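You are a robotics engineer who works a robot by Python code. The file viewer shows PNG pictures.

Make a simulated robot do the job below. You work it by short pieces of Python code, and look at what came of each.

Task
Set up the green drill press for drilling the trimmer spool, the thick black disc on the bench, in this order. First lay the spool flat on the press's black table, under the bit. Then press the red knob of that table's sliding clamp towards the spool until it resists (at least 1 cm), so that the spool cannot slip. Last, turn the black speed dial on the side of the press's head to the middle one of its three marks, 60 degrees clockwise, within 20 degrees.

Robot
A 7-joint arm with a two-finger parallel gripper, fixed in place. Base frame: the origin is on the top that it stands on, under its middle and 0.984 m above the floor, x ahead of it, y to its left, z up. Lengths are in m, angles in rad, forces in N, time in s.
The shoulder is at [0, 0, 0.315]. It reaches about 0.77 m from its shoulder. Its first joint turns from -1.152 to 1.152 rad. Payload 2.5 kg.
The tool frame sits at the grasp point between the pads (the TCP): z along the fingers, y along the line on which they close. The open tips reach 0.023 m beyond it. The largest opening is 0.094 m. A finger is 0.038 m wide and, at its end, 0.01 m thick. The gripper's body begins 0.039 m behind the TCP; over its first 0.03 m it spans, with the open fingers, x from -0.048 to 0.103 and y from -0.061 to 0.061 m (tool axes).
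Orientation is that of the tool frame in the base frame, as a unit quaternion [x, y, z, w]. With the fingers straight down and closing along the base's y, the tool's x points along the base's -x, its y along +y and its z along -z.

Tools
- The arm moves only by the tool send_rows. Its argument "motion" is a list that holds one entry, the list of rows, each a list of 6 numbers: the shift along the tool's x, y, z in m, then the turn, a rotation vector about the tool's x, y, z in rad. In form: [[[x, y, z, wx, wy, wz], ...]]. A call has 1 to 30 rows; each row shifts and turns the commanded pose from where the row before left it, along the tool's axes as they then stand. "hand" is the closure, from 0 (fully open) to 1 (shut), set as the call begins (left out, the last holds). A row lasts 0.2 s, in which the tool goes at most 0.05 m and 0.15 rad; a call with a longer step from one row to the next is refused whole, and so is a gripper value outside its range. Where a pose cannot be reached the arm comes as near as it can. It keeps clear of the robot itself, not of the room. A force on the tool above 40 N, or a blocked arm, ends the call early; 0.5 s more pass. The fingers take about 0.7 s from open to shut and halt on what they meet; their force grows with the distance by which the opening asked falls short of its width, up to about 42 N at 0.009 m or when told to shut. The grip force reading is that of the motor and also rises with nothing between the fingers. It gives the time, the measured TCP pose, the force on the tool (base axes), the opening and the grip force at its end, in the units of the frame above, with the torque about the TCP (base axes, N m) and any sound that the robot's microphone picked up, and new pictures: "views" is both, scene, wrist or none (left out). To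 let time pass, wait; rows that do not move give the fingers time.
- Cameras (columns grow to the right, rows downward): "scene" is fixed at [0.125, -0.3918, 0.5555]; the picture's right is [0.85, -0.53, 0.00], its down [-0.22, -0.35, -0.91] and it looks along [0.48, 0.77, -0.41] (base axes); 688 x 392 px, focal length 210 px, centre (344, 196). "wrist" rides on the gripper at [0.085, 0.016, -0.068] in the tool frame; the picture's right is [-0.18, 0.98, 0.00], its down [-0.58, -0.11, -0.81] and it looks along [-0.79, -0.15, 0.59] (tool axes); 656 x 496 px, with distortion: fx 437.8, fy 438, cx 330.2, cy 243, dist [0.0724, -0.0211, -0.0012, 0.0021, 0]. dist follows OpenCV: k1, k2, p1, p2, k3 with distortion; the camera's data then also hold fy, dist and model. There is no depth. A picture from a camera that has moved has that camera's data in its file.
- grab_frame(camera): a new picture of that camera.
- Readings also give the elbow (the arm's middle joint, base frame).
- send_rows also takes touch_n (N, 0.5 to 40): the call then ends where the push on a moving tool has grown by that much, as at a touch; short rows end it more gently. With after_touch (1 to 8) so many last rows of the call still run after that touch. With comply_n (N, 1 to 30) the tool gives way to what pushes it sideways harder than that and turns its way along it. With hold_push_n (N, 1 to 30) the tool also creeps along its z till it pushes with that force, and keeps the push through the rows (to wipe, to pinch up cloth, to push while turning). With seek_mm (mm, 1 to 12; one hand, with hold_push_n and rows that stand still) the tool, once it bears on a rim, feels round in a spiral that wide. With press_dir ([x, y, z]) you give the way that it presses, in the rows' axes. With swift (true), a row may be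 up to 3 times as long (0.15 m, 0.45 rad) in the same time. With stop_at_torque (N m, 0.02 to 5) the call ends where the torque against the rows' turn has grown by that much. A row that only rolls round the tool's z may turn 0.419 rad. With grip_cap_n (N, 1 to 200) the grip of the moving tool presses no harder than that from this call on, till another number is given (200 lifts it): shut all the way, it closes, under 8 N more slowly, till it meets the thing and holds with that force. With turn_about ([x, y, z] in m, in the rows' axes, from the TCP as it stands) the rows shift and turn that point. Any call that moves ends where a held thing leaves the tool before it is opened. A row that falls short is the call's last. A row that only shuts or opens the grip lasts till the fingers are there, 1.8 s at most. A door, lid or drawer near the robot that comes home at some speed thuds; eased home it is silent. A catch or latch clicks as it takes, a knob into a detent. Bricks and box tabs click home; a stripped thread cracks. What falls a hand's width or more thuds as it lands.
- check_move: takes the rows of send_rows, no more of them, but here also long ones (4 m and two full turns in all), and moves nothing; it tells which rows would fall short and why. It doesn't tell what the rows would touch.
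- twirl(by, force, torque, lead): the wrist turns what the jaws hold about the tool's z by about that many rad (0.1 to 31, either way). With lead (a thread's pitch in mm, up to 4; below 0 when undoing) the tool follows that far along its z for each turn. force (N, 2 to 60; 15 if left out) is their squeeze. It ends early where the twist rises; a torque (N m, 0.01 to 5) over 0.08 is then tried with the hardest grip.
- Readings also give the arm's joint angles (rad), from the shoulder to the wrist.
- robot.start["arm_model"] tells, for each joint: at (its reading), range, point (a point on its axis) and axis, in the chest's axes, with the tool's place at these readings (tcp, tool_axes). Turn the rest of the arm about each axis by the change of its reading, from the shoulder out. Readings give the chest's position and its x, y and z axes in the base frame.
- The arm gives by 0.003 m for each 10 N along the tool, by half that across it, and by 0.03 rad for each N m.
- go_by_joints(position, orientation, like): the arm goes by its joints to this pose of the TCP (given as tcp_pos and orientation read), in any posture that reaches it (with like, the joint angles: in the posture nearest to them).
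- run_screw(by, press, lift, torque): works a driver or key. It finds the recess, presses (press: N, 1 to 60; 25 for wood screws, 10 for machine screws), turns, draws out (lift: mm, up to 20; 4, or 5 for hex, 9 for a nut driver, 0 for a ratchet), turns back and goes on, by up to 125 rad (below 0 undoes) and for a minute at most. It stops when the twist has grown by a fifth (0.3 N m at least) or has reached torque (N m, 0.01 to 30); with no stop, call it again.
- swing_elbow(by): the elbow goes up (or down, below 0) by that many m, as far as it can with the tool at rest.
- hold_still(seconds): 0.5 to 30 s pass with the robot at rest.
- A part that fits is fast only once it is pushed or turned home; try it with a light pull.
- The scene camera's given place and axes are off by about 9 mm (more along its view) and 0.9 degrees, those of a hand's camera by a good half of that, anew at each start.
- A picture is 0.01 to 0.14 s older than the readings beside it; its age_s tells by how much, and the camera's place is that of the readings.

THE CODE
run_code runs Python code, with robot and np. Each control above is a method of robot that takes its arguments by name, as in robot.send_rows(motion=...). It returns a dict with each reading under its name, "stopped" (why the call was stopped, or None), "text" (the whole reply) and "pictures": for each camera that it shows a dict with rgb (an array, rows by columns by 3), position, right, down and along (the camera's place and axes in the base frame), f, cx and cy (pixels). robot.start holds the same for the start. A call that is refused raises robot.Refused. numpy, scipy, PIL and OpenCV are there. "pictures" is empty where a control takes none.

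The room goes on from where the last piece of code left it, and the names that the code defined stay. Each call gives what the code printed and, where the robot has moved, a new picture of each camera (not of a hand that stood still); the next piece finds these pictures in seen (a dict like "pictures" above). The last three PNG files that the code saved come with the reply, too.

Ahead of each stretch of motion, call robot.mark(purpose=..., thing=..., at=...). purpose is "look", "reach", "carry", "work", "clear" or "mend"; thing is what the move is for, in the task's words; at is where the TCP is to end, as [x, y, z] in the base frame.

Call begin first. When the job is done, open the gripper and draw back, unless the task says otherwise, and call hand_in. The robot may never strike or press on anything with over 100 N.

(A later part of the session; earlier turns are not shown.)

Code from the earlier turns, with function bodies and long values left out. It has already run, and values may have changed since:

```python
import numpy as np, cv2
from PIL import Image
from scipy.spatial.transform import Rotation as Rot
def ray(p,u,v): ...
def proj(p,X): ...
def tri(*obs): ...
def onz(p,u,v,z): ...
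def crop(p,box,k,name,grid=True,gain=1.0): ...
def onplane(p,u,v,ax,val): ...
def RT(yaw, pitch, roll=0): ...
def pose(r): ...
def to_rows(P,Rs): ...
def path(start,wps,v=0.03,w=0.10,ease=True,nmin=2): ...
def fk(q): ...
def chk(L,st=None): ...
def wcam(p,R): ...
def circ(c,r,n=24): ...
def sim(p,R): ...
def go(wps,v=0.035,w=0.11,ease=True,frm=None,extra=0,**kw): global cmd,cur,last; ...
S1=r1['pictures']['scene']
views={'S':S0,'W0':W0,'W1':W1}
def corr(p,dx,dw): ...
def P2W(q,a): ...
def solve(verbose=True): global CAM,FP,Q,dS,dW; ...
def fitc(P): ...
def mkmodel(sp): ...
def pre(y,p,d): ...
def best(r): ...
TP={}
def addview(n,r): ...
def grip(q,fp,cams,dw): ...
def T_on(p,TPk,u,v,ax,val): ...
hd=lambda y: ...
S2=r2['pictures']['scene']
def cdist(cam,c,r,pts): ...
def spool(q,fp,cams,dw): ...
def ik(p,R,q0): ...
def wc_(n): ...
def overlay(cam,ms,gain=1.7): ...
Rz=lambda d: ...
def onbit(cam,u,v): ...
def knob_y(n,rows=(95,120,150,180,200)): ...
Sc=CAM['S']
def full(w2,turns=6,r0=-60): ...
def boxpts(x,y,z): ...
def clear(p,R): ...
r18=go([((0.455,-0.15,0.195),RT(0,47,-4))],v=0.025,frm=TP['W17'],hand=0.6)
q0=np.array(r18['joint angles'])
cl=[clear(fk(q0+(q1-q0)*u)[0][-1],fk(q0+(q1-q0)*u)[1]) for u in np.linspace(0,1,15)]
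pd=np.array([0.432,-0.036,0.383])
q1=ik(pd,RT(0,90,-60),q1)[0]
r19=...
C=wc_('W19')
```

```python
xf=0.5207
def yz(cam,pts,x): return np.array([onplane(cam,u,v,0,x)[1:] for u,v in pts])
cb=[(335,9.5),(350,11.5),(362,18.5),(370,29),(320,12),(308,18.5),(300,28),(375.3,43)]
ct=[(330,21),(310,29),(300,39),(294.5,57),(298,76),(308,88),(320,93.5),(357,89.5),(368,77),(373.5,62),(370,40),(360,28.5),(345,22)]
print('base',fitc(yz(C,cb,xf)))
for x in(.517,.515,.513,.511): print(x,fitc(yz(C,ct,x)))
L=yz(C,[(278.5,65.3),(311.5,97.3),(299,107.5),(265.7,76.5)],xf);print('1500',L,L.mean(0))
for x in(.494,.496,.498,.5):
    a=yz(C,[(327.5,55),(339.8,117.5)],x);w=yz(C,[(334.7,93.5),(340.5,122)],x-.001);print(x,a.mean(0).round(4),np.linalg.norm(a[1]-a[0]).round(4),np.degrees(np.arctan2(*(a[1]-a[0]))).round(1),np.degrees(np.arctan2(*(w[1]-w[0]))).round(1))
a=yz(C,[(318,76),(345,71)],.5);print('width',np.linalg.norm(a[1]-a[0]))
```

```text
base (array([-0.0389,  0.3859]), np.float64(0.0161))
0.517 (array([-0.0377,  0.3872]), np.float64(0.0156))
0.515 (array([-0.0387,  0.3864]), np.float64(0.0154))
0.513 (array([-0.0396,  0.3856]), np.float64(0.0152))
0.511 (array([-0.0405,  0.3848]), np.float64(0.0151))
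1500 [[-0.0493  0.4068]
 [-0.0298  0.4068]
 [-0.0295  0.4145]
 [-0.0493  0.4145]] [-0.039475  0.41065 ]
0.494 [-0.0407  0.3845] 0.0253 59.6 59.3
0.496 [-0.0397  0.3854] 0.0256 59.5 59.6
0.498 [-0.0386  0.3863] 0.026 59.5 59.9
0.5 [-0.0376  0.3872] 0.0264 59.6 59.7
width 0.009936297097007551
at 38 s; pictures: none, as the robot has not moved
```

```python
gd=np.array([0.4872,-0.0392,0.3858]);Rd=RT(0,90,-59.8)
PP,RR=path(TP['W19'],[(gd-[.02,0,0],Rd),(gd,Rd)],0.012,.1)
t=robot.check_move(motion=[to_rows(PP,RR)+[[0,0,0,0,0,.13]]*9])['text'];print(t)
if t.startswith('every'):
    robot.mark(purpose='reach',thing='black speed dial',at=gd.tolist())
    r20=go([(gd-[.02,0,0],Rd),(gd,Rd)],v=0.012,frm=TP['W19'],views='wrist')
    addview('W20',r20);p20,R20=TP['W20'];print(p20-gd)
    if not r20['stopped'] and np.abs(p20-gd).max()<0.0022 and np.linalg.norm(r20['force'])<3:
        r21=robot.send_rows(motion=[[[0.]*6]],hand=1.0,grip_cap_n=20,views='wrist');print(r21['text'])
        addview('W21',r21);p21,R21=TP['W21']
        Image.fromarray(np.hstack([cv2.resize((255*(views[n]['rgb'][50:290,220:470]/255.)**.5).astype(np.uint8),None,fx=3,fy=3,interpolation=cv2.INTER_CUBIC) for n in('W20','W21')])).save('a.png')
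```

```text
every row is in reach
time: 40.0
tcp_pos: [0.4875, -0.0373, 0.3865]
orientation: [-0.352, 0.612, -0.351, 0.614]
force: [-0.4, 0.5, -0.8]
torque: [0.01, 0.01, 0.01]
grip_width: 0.0377
gripper_force: 0.2
joint angles: [-0.007, 0.258, -0.141, 2.182, -0.173, -0.88, -0.892]
elbow: [0.1016, -0.0047, 0.5978]
joints allow a turn about the tool's z of: [4.538, -2.269]
chest position: [-0.0002, -0.0003, 0.3143]
chest axes: [[1.0, 0.0, 0.0], [0.0, 1.0, 0.0], [0.0, 0.0, 1.0]]
stops so far: 1, the hardest at 51 N
err [0.0003 0.0019 0.0007] [ 0.0024 -0.0017  0.0026]
[-0.00054842  0.00096857  0.00115362]
time: 42.0
tcp_pos: [0.4877, -0.0377, 0.3866]
orientation: [-0.352, 0.612, -0.351, 0.614]
force: [-1.9, -2.3, 0.7]
mean force: [-0.3, -0.41, 0.11]
torque: [-0.05, -0.02, 0.0]
grip_width: 0.0096
gripper_force: 26.7
joint angles: [-0.007, 0.26, -0.141, 2.18, -0.173, -0.88, -0.894]
elbow: [0.1016, -0.0047, 0.5978]
joints allow a turn about the tool's z of: [4.538, -2.269]
chest position: [-0.0002, -0.0003, 0.3143]
chest axes: [[1.0, 0.0, 0.0], [0.0, 1.0, 0.0], [0.0, 0.0, 1.0]]
stops so far: 1, the hardest at 51 N
at 42 s; pictures: scene, wrist, a.png
```

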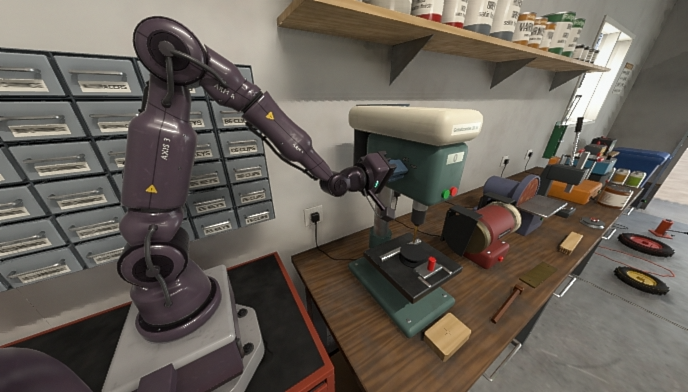

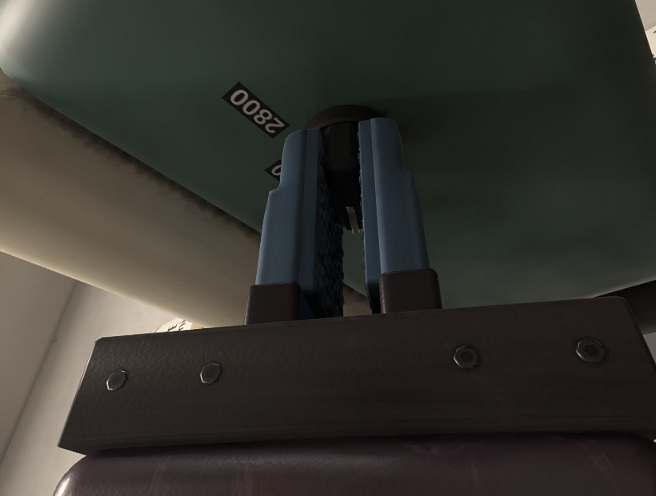

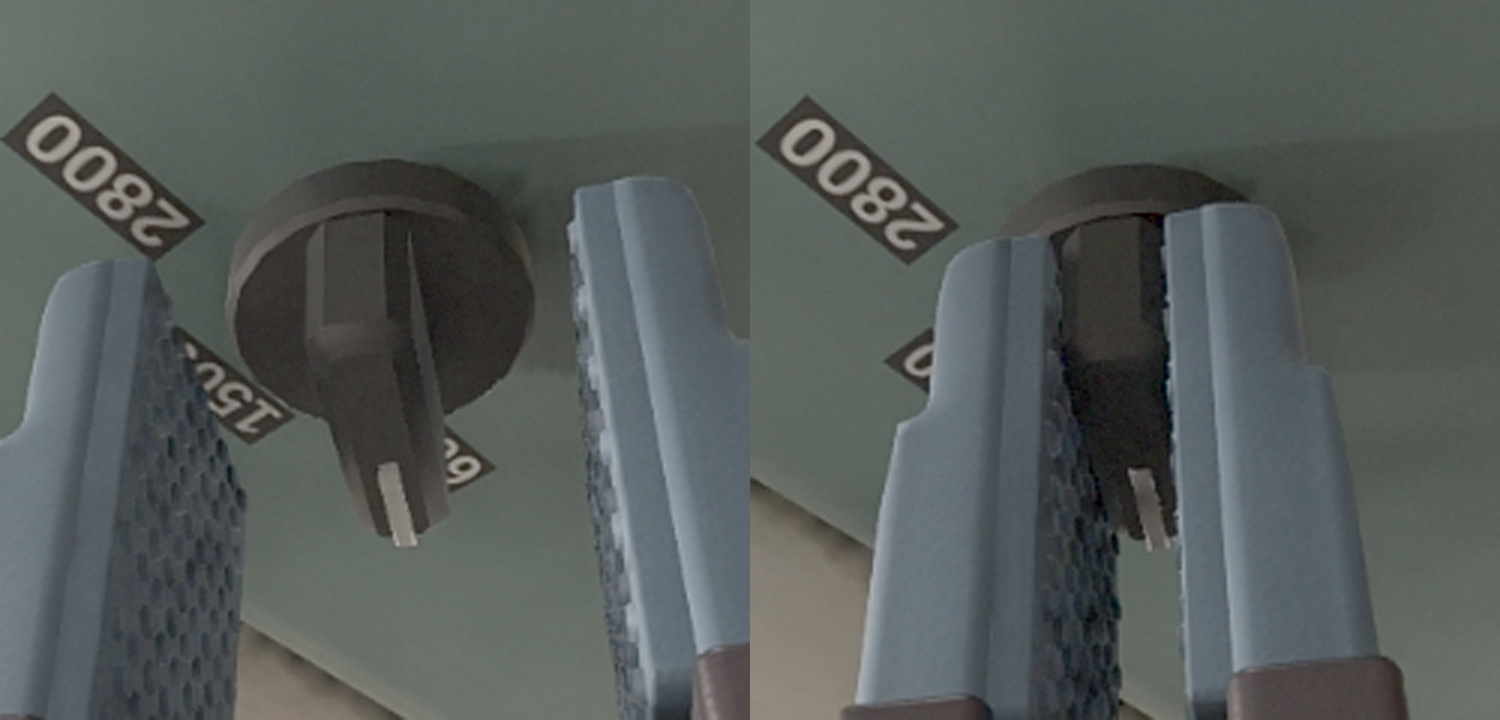

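```python
robot.mark(purpose='work',thing='black speed dial',at=gd.tolist())
w=np.array([.5,.85,1,1,1,1,1,1,.85,.5]);w=w/w.sum()*np.radians(60)
r22=robot.send_rows(motion=[[[0,0,0,0,0,float(a)] for a in w]],stop_at_torque=0.9,views='both');print(r22['text'])
addview('W22',r22);p22,R22=TP['W22'];print(np.degrees(Rot.from_matrix(R21.T@R22).as_rotvec()))
crop(views['W22'],(220,50,470,290),4,'a.png',gain=2)
```

```text
time: 44.4
tcp_pos: [0.4869, -0.0407, 0.3881]
orientation: [0.001, 0.706, 0.002, 0.708]
force: [-4.4, -3.3, 2.6]
torque: [-0.04, -0.09, 0.03]
grip_width: 0.0096
gripper_force: 26.5
joint angles: [0.143, 0.257, 0.019, 2.18, -0.166, -0.874, 0.108]
elbow: [0.1036, -0.016, 0.5966]
joints allow a turn about the tool's z of: [3.491, -3.316]
chest position: [-0.0002, -0.0003, 0.3143]
chest axes: [[1.0, 0.0, 0.0001], [0.0, 1.0, 0.0], [-0.0001, 0.0, 1.0]]
heard: click
stops so far: 1, the hardest at 51 N
[ 1.45878266e-01 -5.19652049e-02  5.98830520e+01]
at 44 s; pictures: scene, wrist, a.png
```

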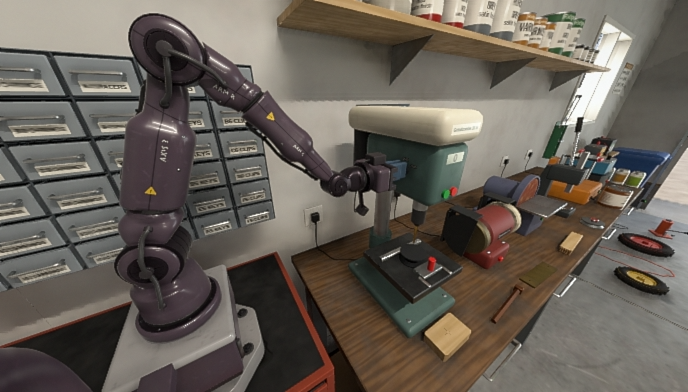

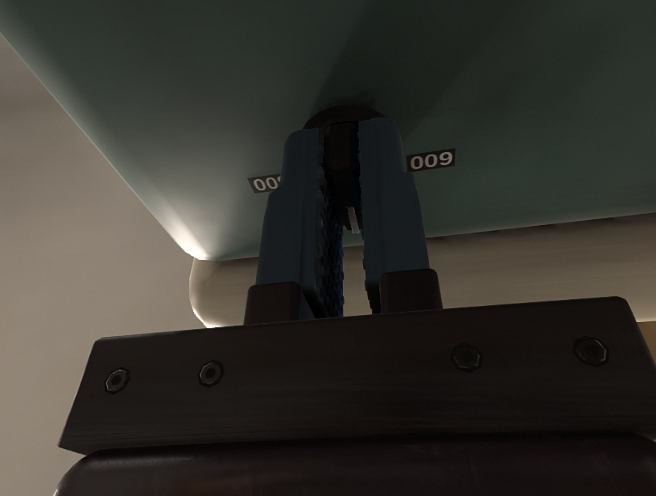

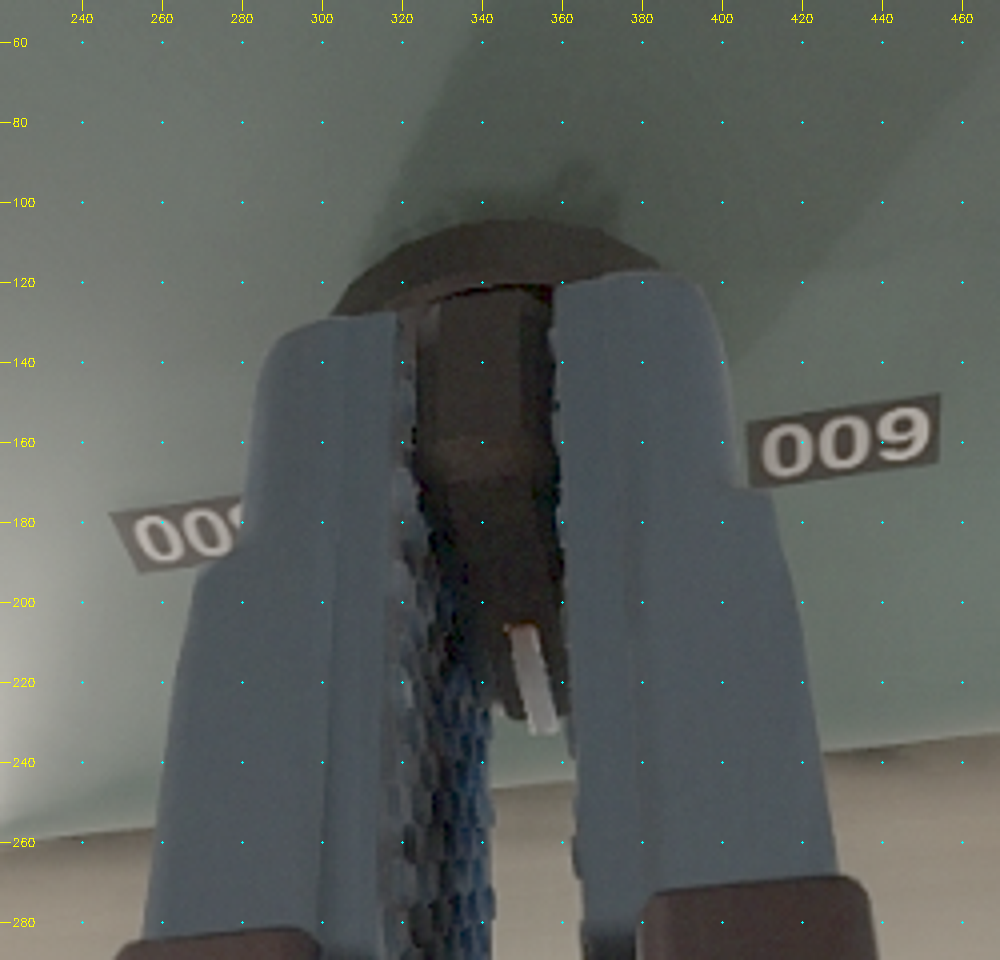

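```python
en=np.array([0.412,-0.039,0.386])
PP,RR=path((p22,R22),[(en,R22)],0.016,.1);rows=[[0.]*6]+to_rows(PP,RR)
t=robot.check_move(motion=[rows])['text'];print(t)
if t.startswith('every'):
    robot.mark(purpose='clear',thing='black speed dial',at=en.tolist())
    r23=robot.send_rows(motion=[rows],hand=0.0,grip_cap_n=200,views='both');print(r23['text'])
    addview('W23',r23)
    crop(views['W23'],(230,0,430,140),6,'a.png',gain=2)
    crop(r23['pictures']['scene'],(340,130,490,370),6,'b.png',gain=1.8,grid=False)
```

```text
every row is in reach
time: 47.1
tcp_pos: [0.414, -0.0377, 0.3861]
orientation: [0.0, 0.706, 0.003, 0.708]
force: [0.3, -0.3, -0.6]
torque: [0.01, 0.0, -0.01]
grip_width: 0.0937
gripper_force: 0.1
joint angles: [0.161, 0.065, 0.005, 2.447, -0.192, -0.951, 0.117]
elbow: [0.0461, -0.007, 0.6139]
joints allow a turn about the tool's z of: [2.793, -3.142]
chest position: [-0.0002, -0.0003, 0.3143]
chest axes: [[1.0, 0.0, 0.0], [0.0, 1.0, 0.0], [0.0, 0.0, 1.0]]
stops so far: 1, the hardest at 51 N
at 47 s; pictures: scene, wrist, a.png, b.png
```

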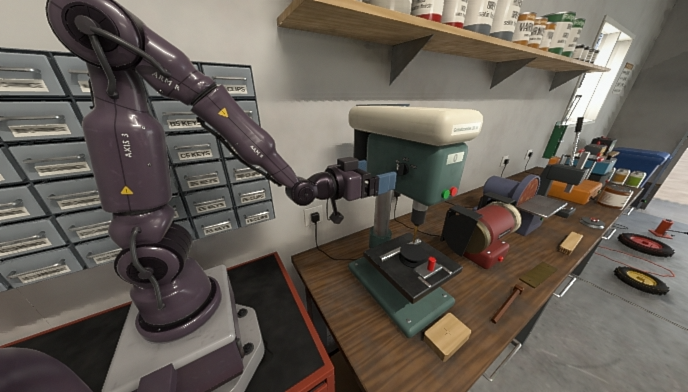

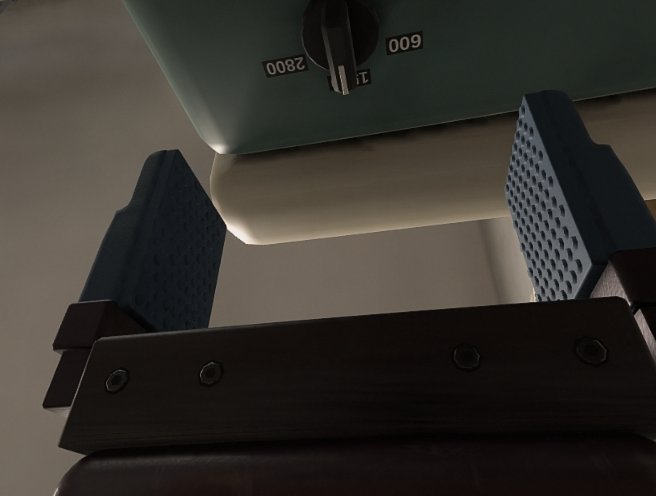

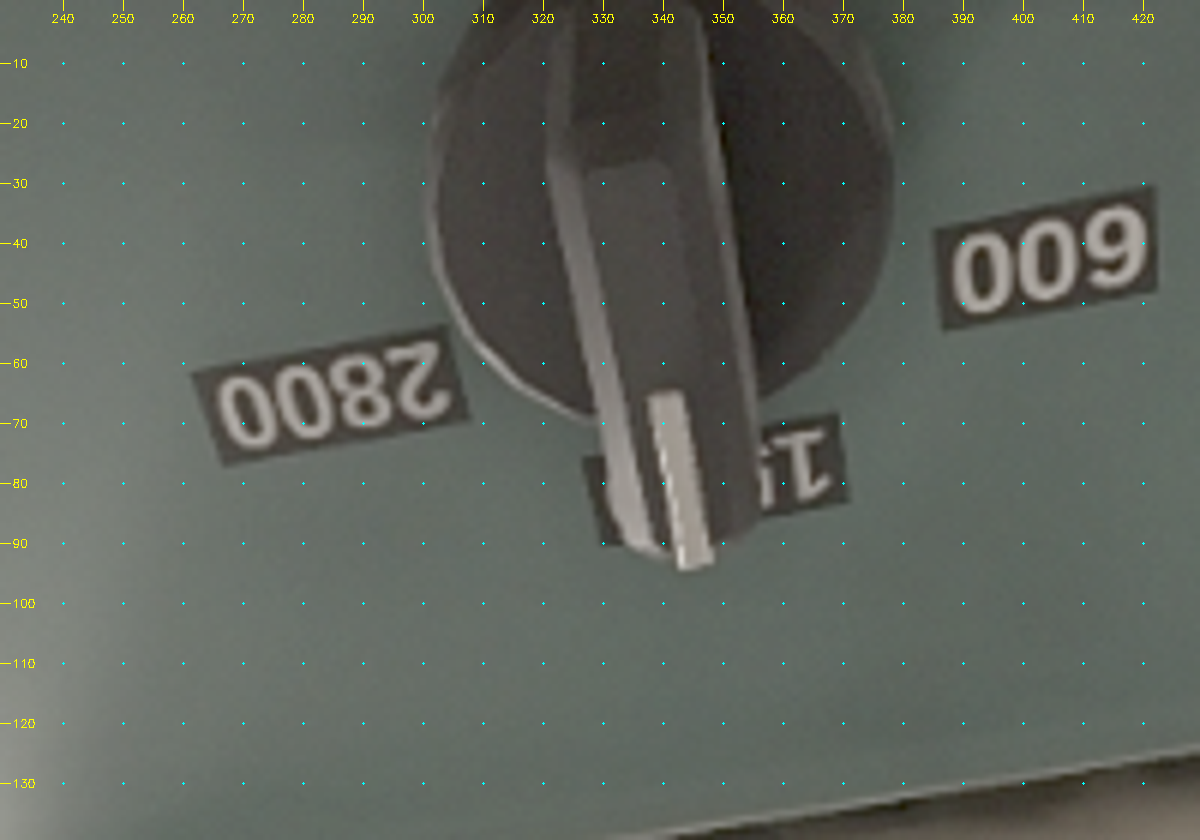

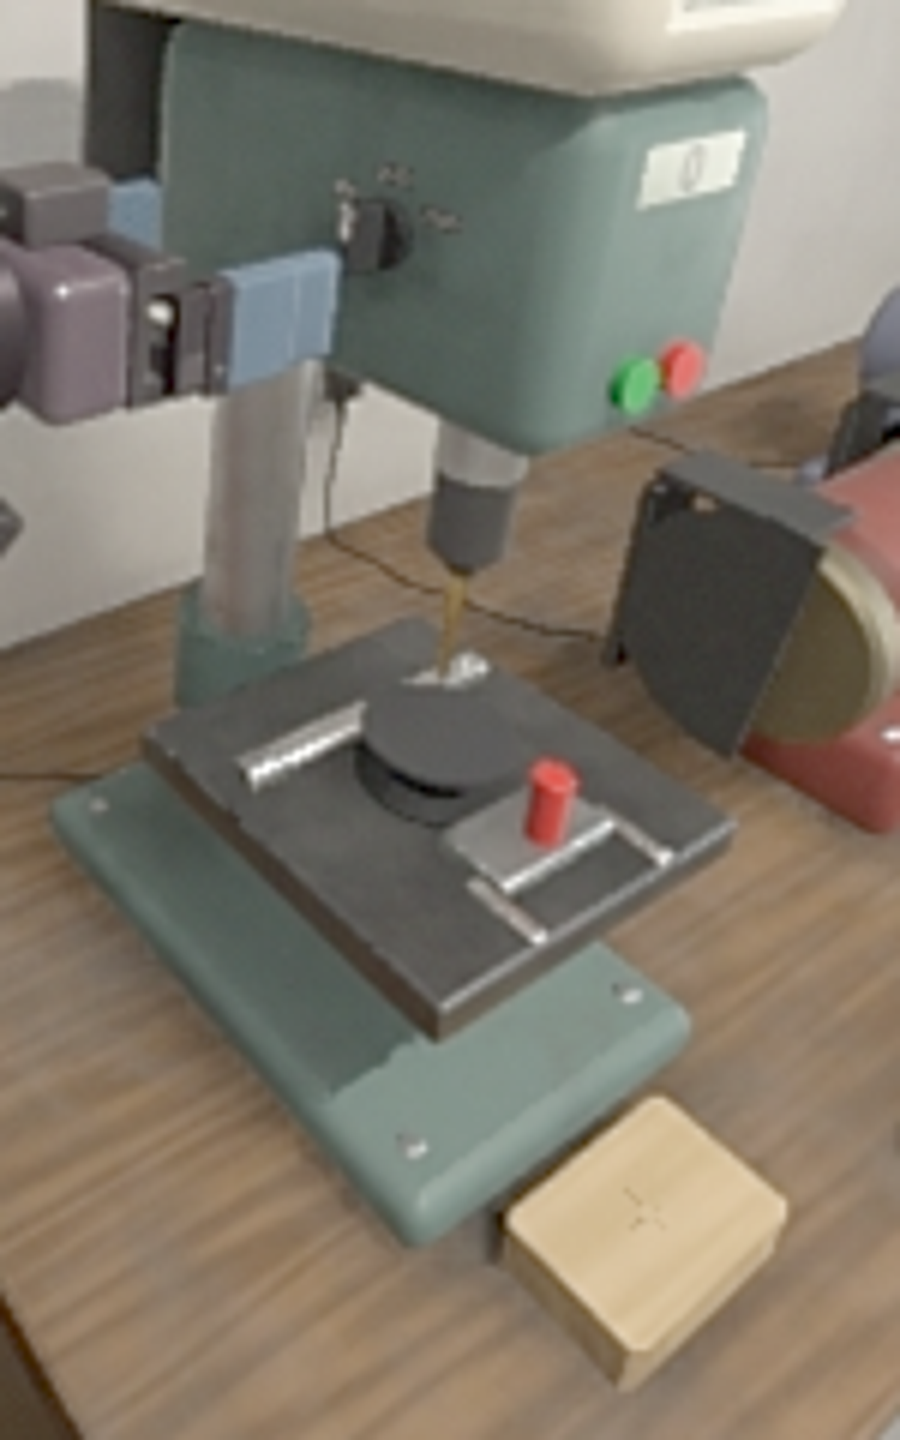

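```python
a=yz(wc_('W23'),[(334,28),(345.4,93.5)],.4965);print('dial from upright',np.degrees(np.arctan2(*(a[1]-a[0]))))
def kn(img):
    a=img.astype(float)[250:285,420:450];m=(a[...,0]>2*a[...,1])&(a[...,0]>70);v,u=np.nonzero(m);return onz(Sc,u.mean()+420,v.mean()+250,Q['zt']+.031)
print('knob travel',kn(r23['pictures']['scene']['rgb'])-kn(S1['rgb']))
d=np.abs(r23['pictures']['scene']['rgb'].astype(int)-S2['rgb']).max(2)
Image.fromarray(np.clip(d*4,0,255).astype(np.uint8)).resize((1376,784)).save('a.png')
```

```text
dial from upright -0.8333343902814027
knob travel [0.0001 0.0213 0.    ]
at 47 s; pictures: a.png
```

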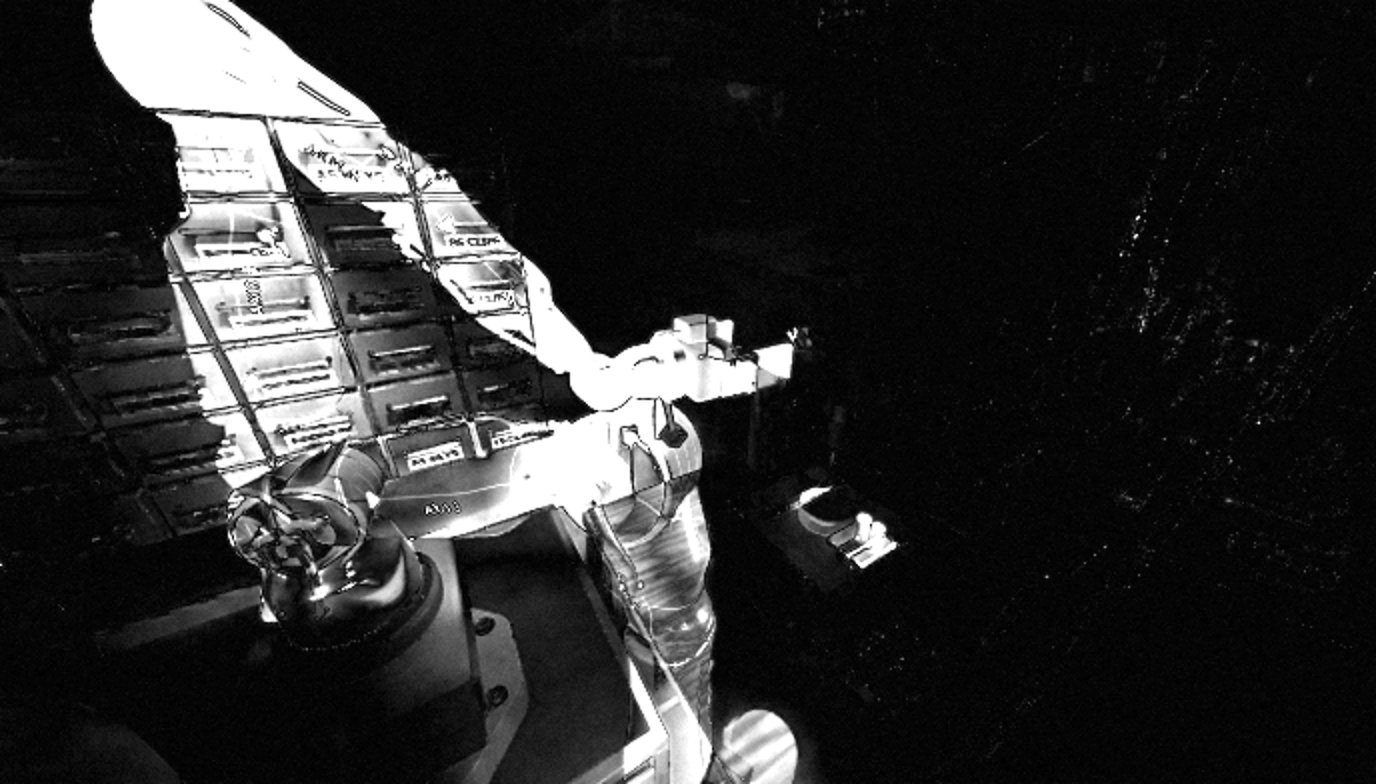

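Request:
hand_in()

```text
Handed in.
```

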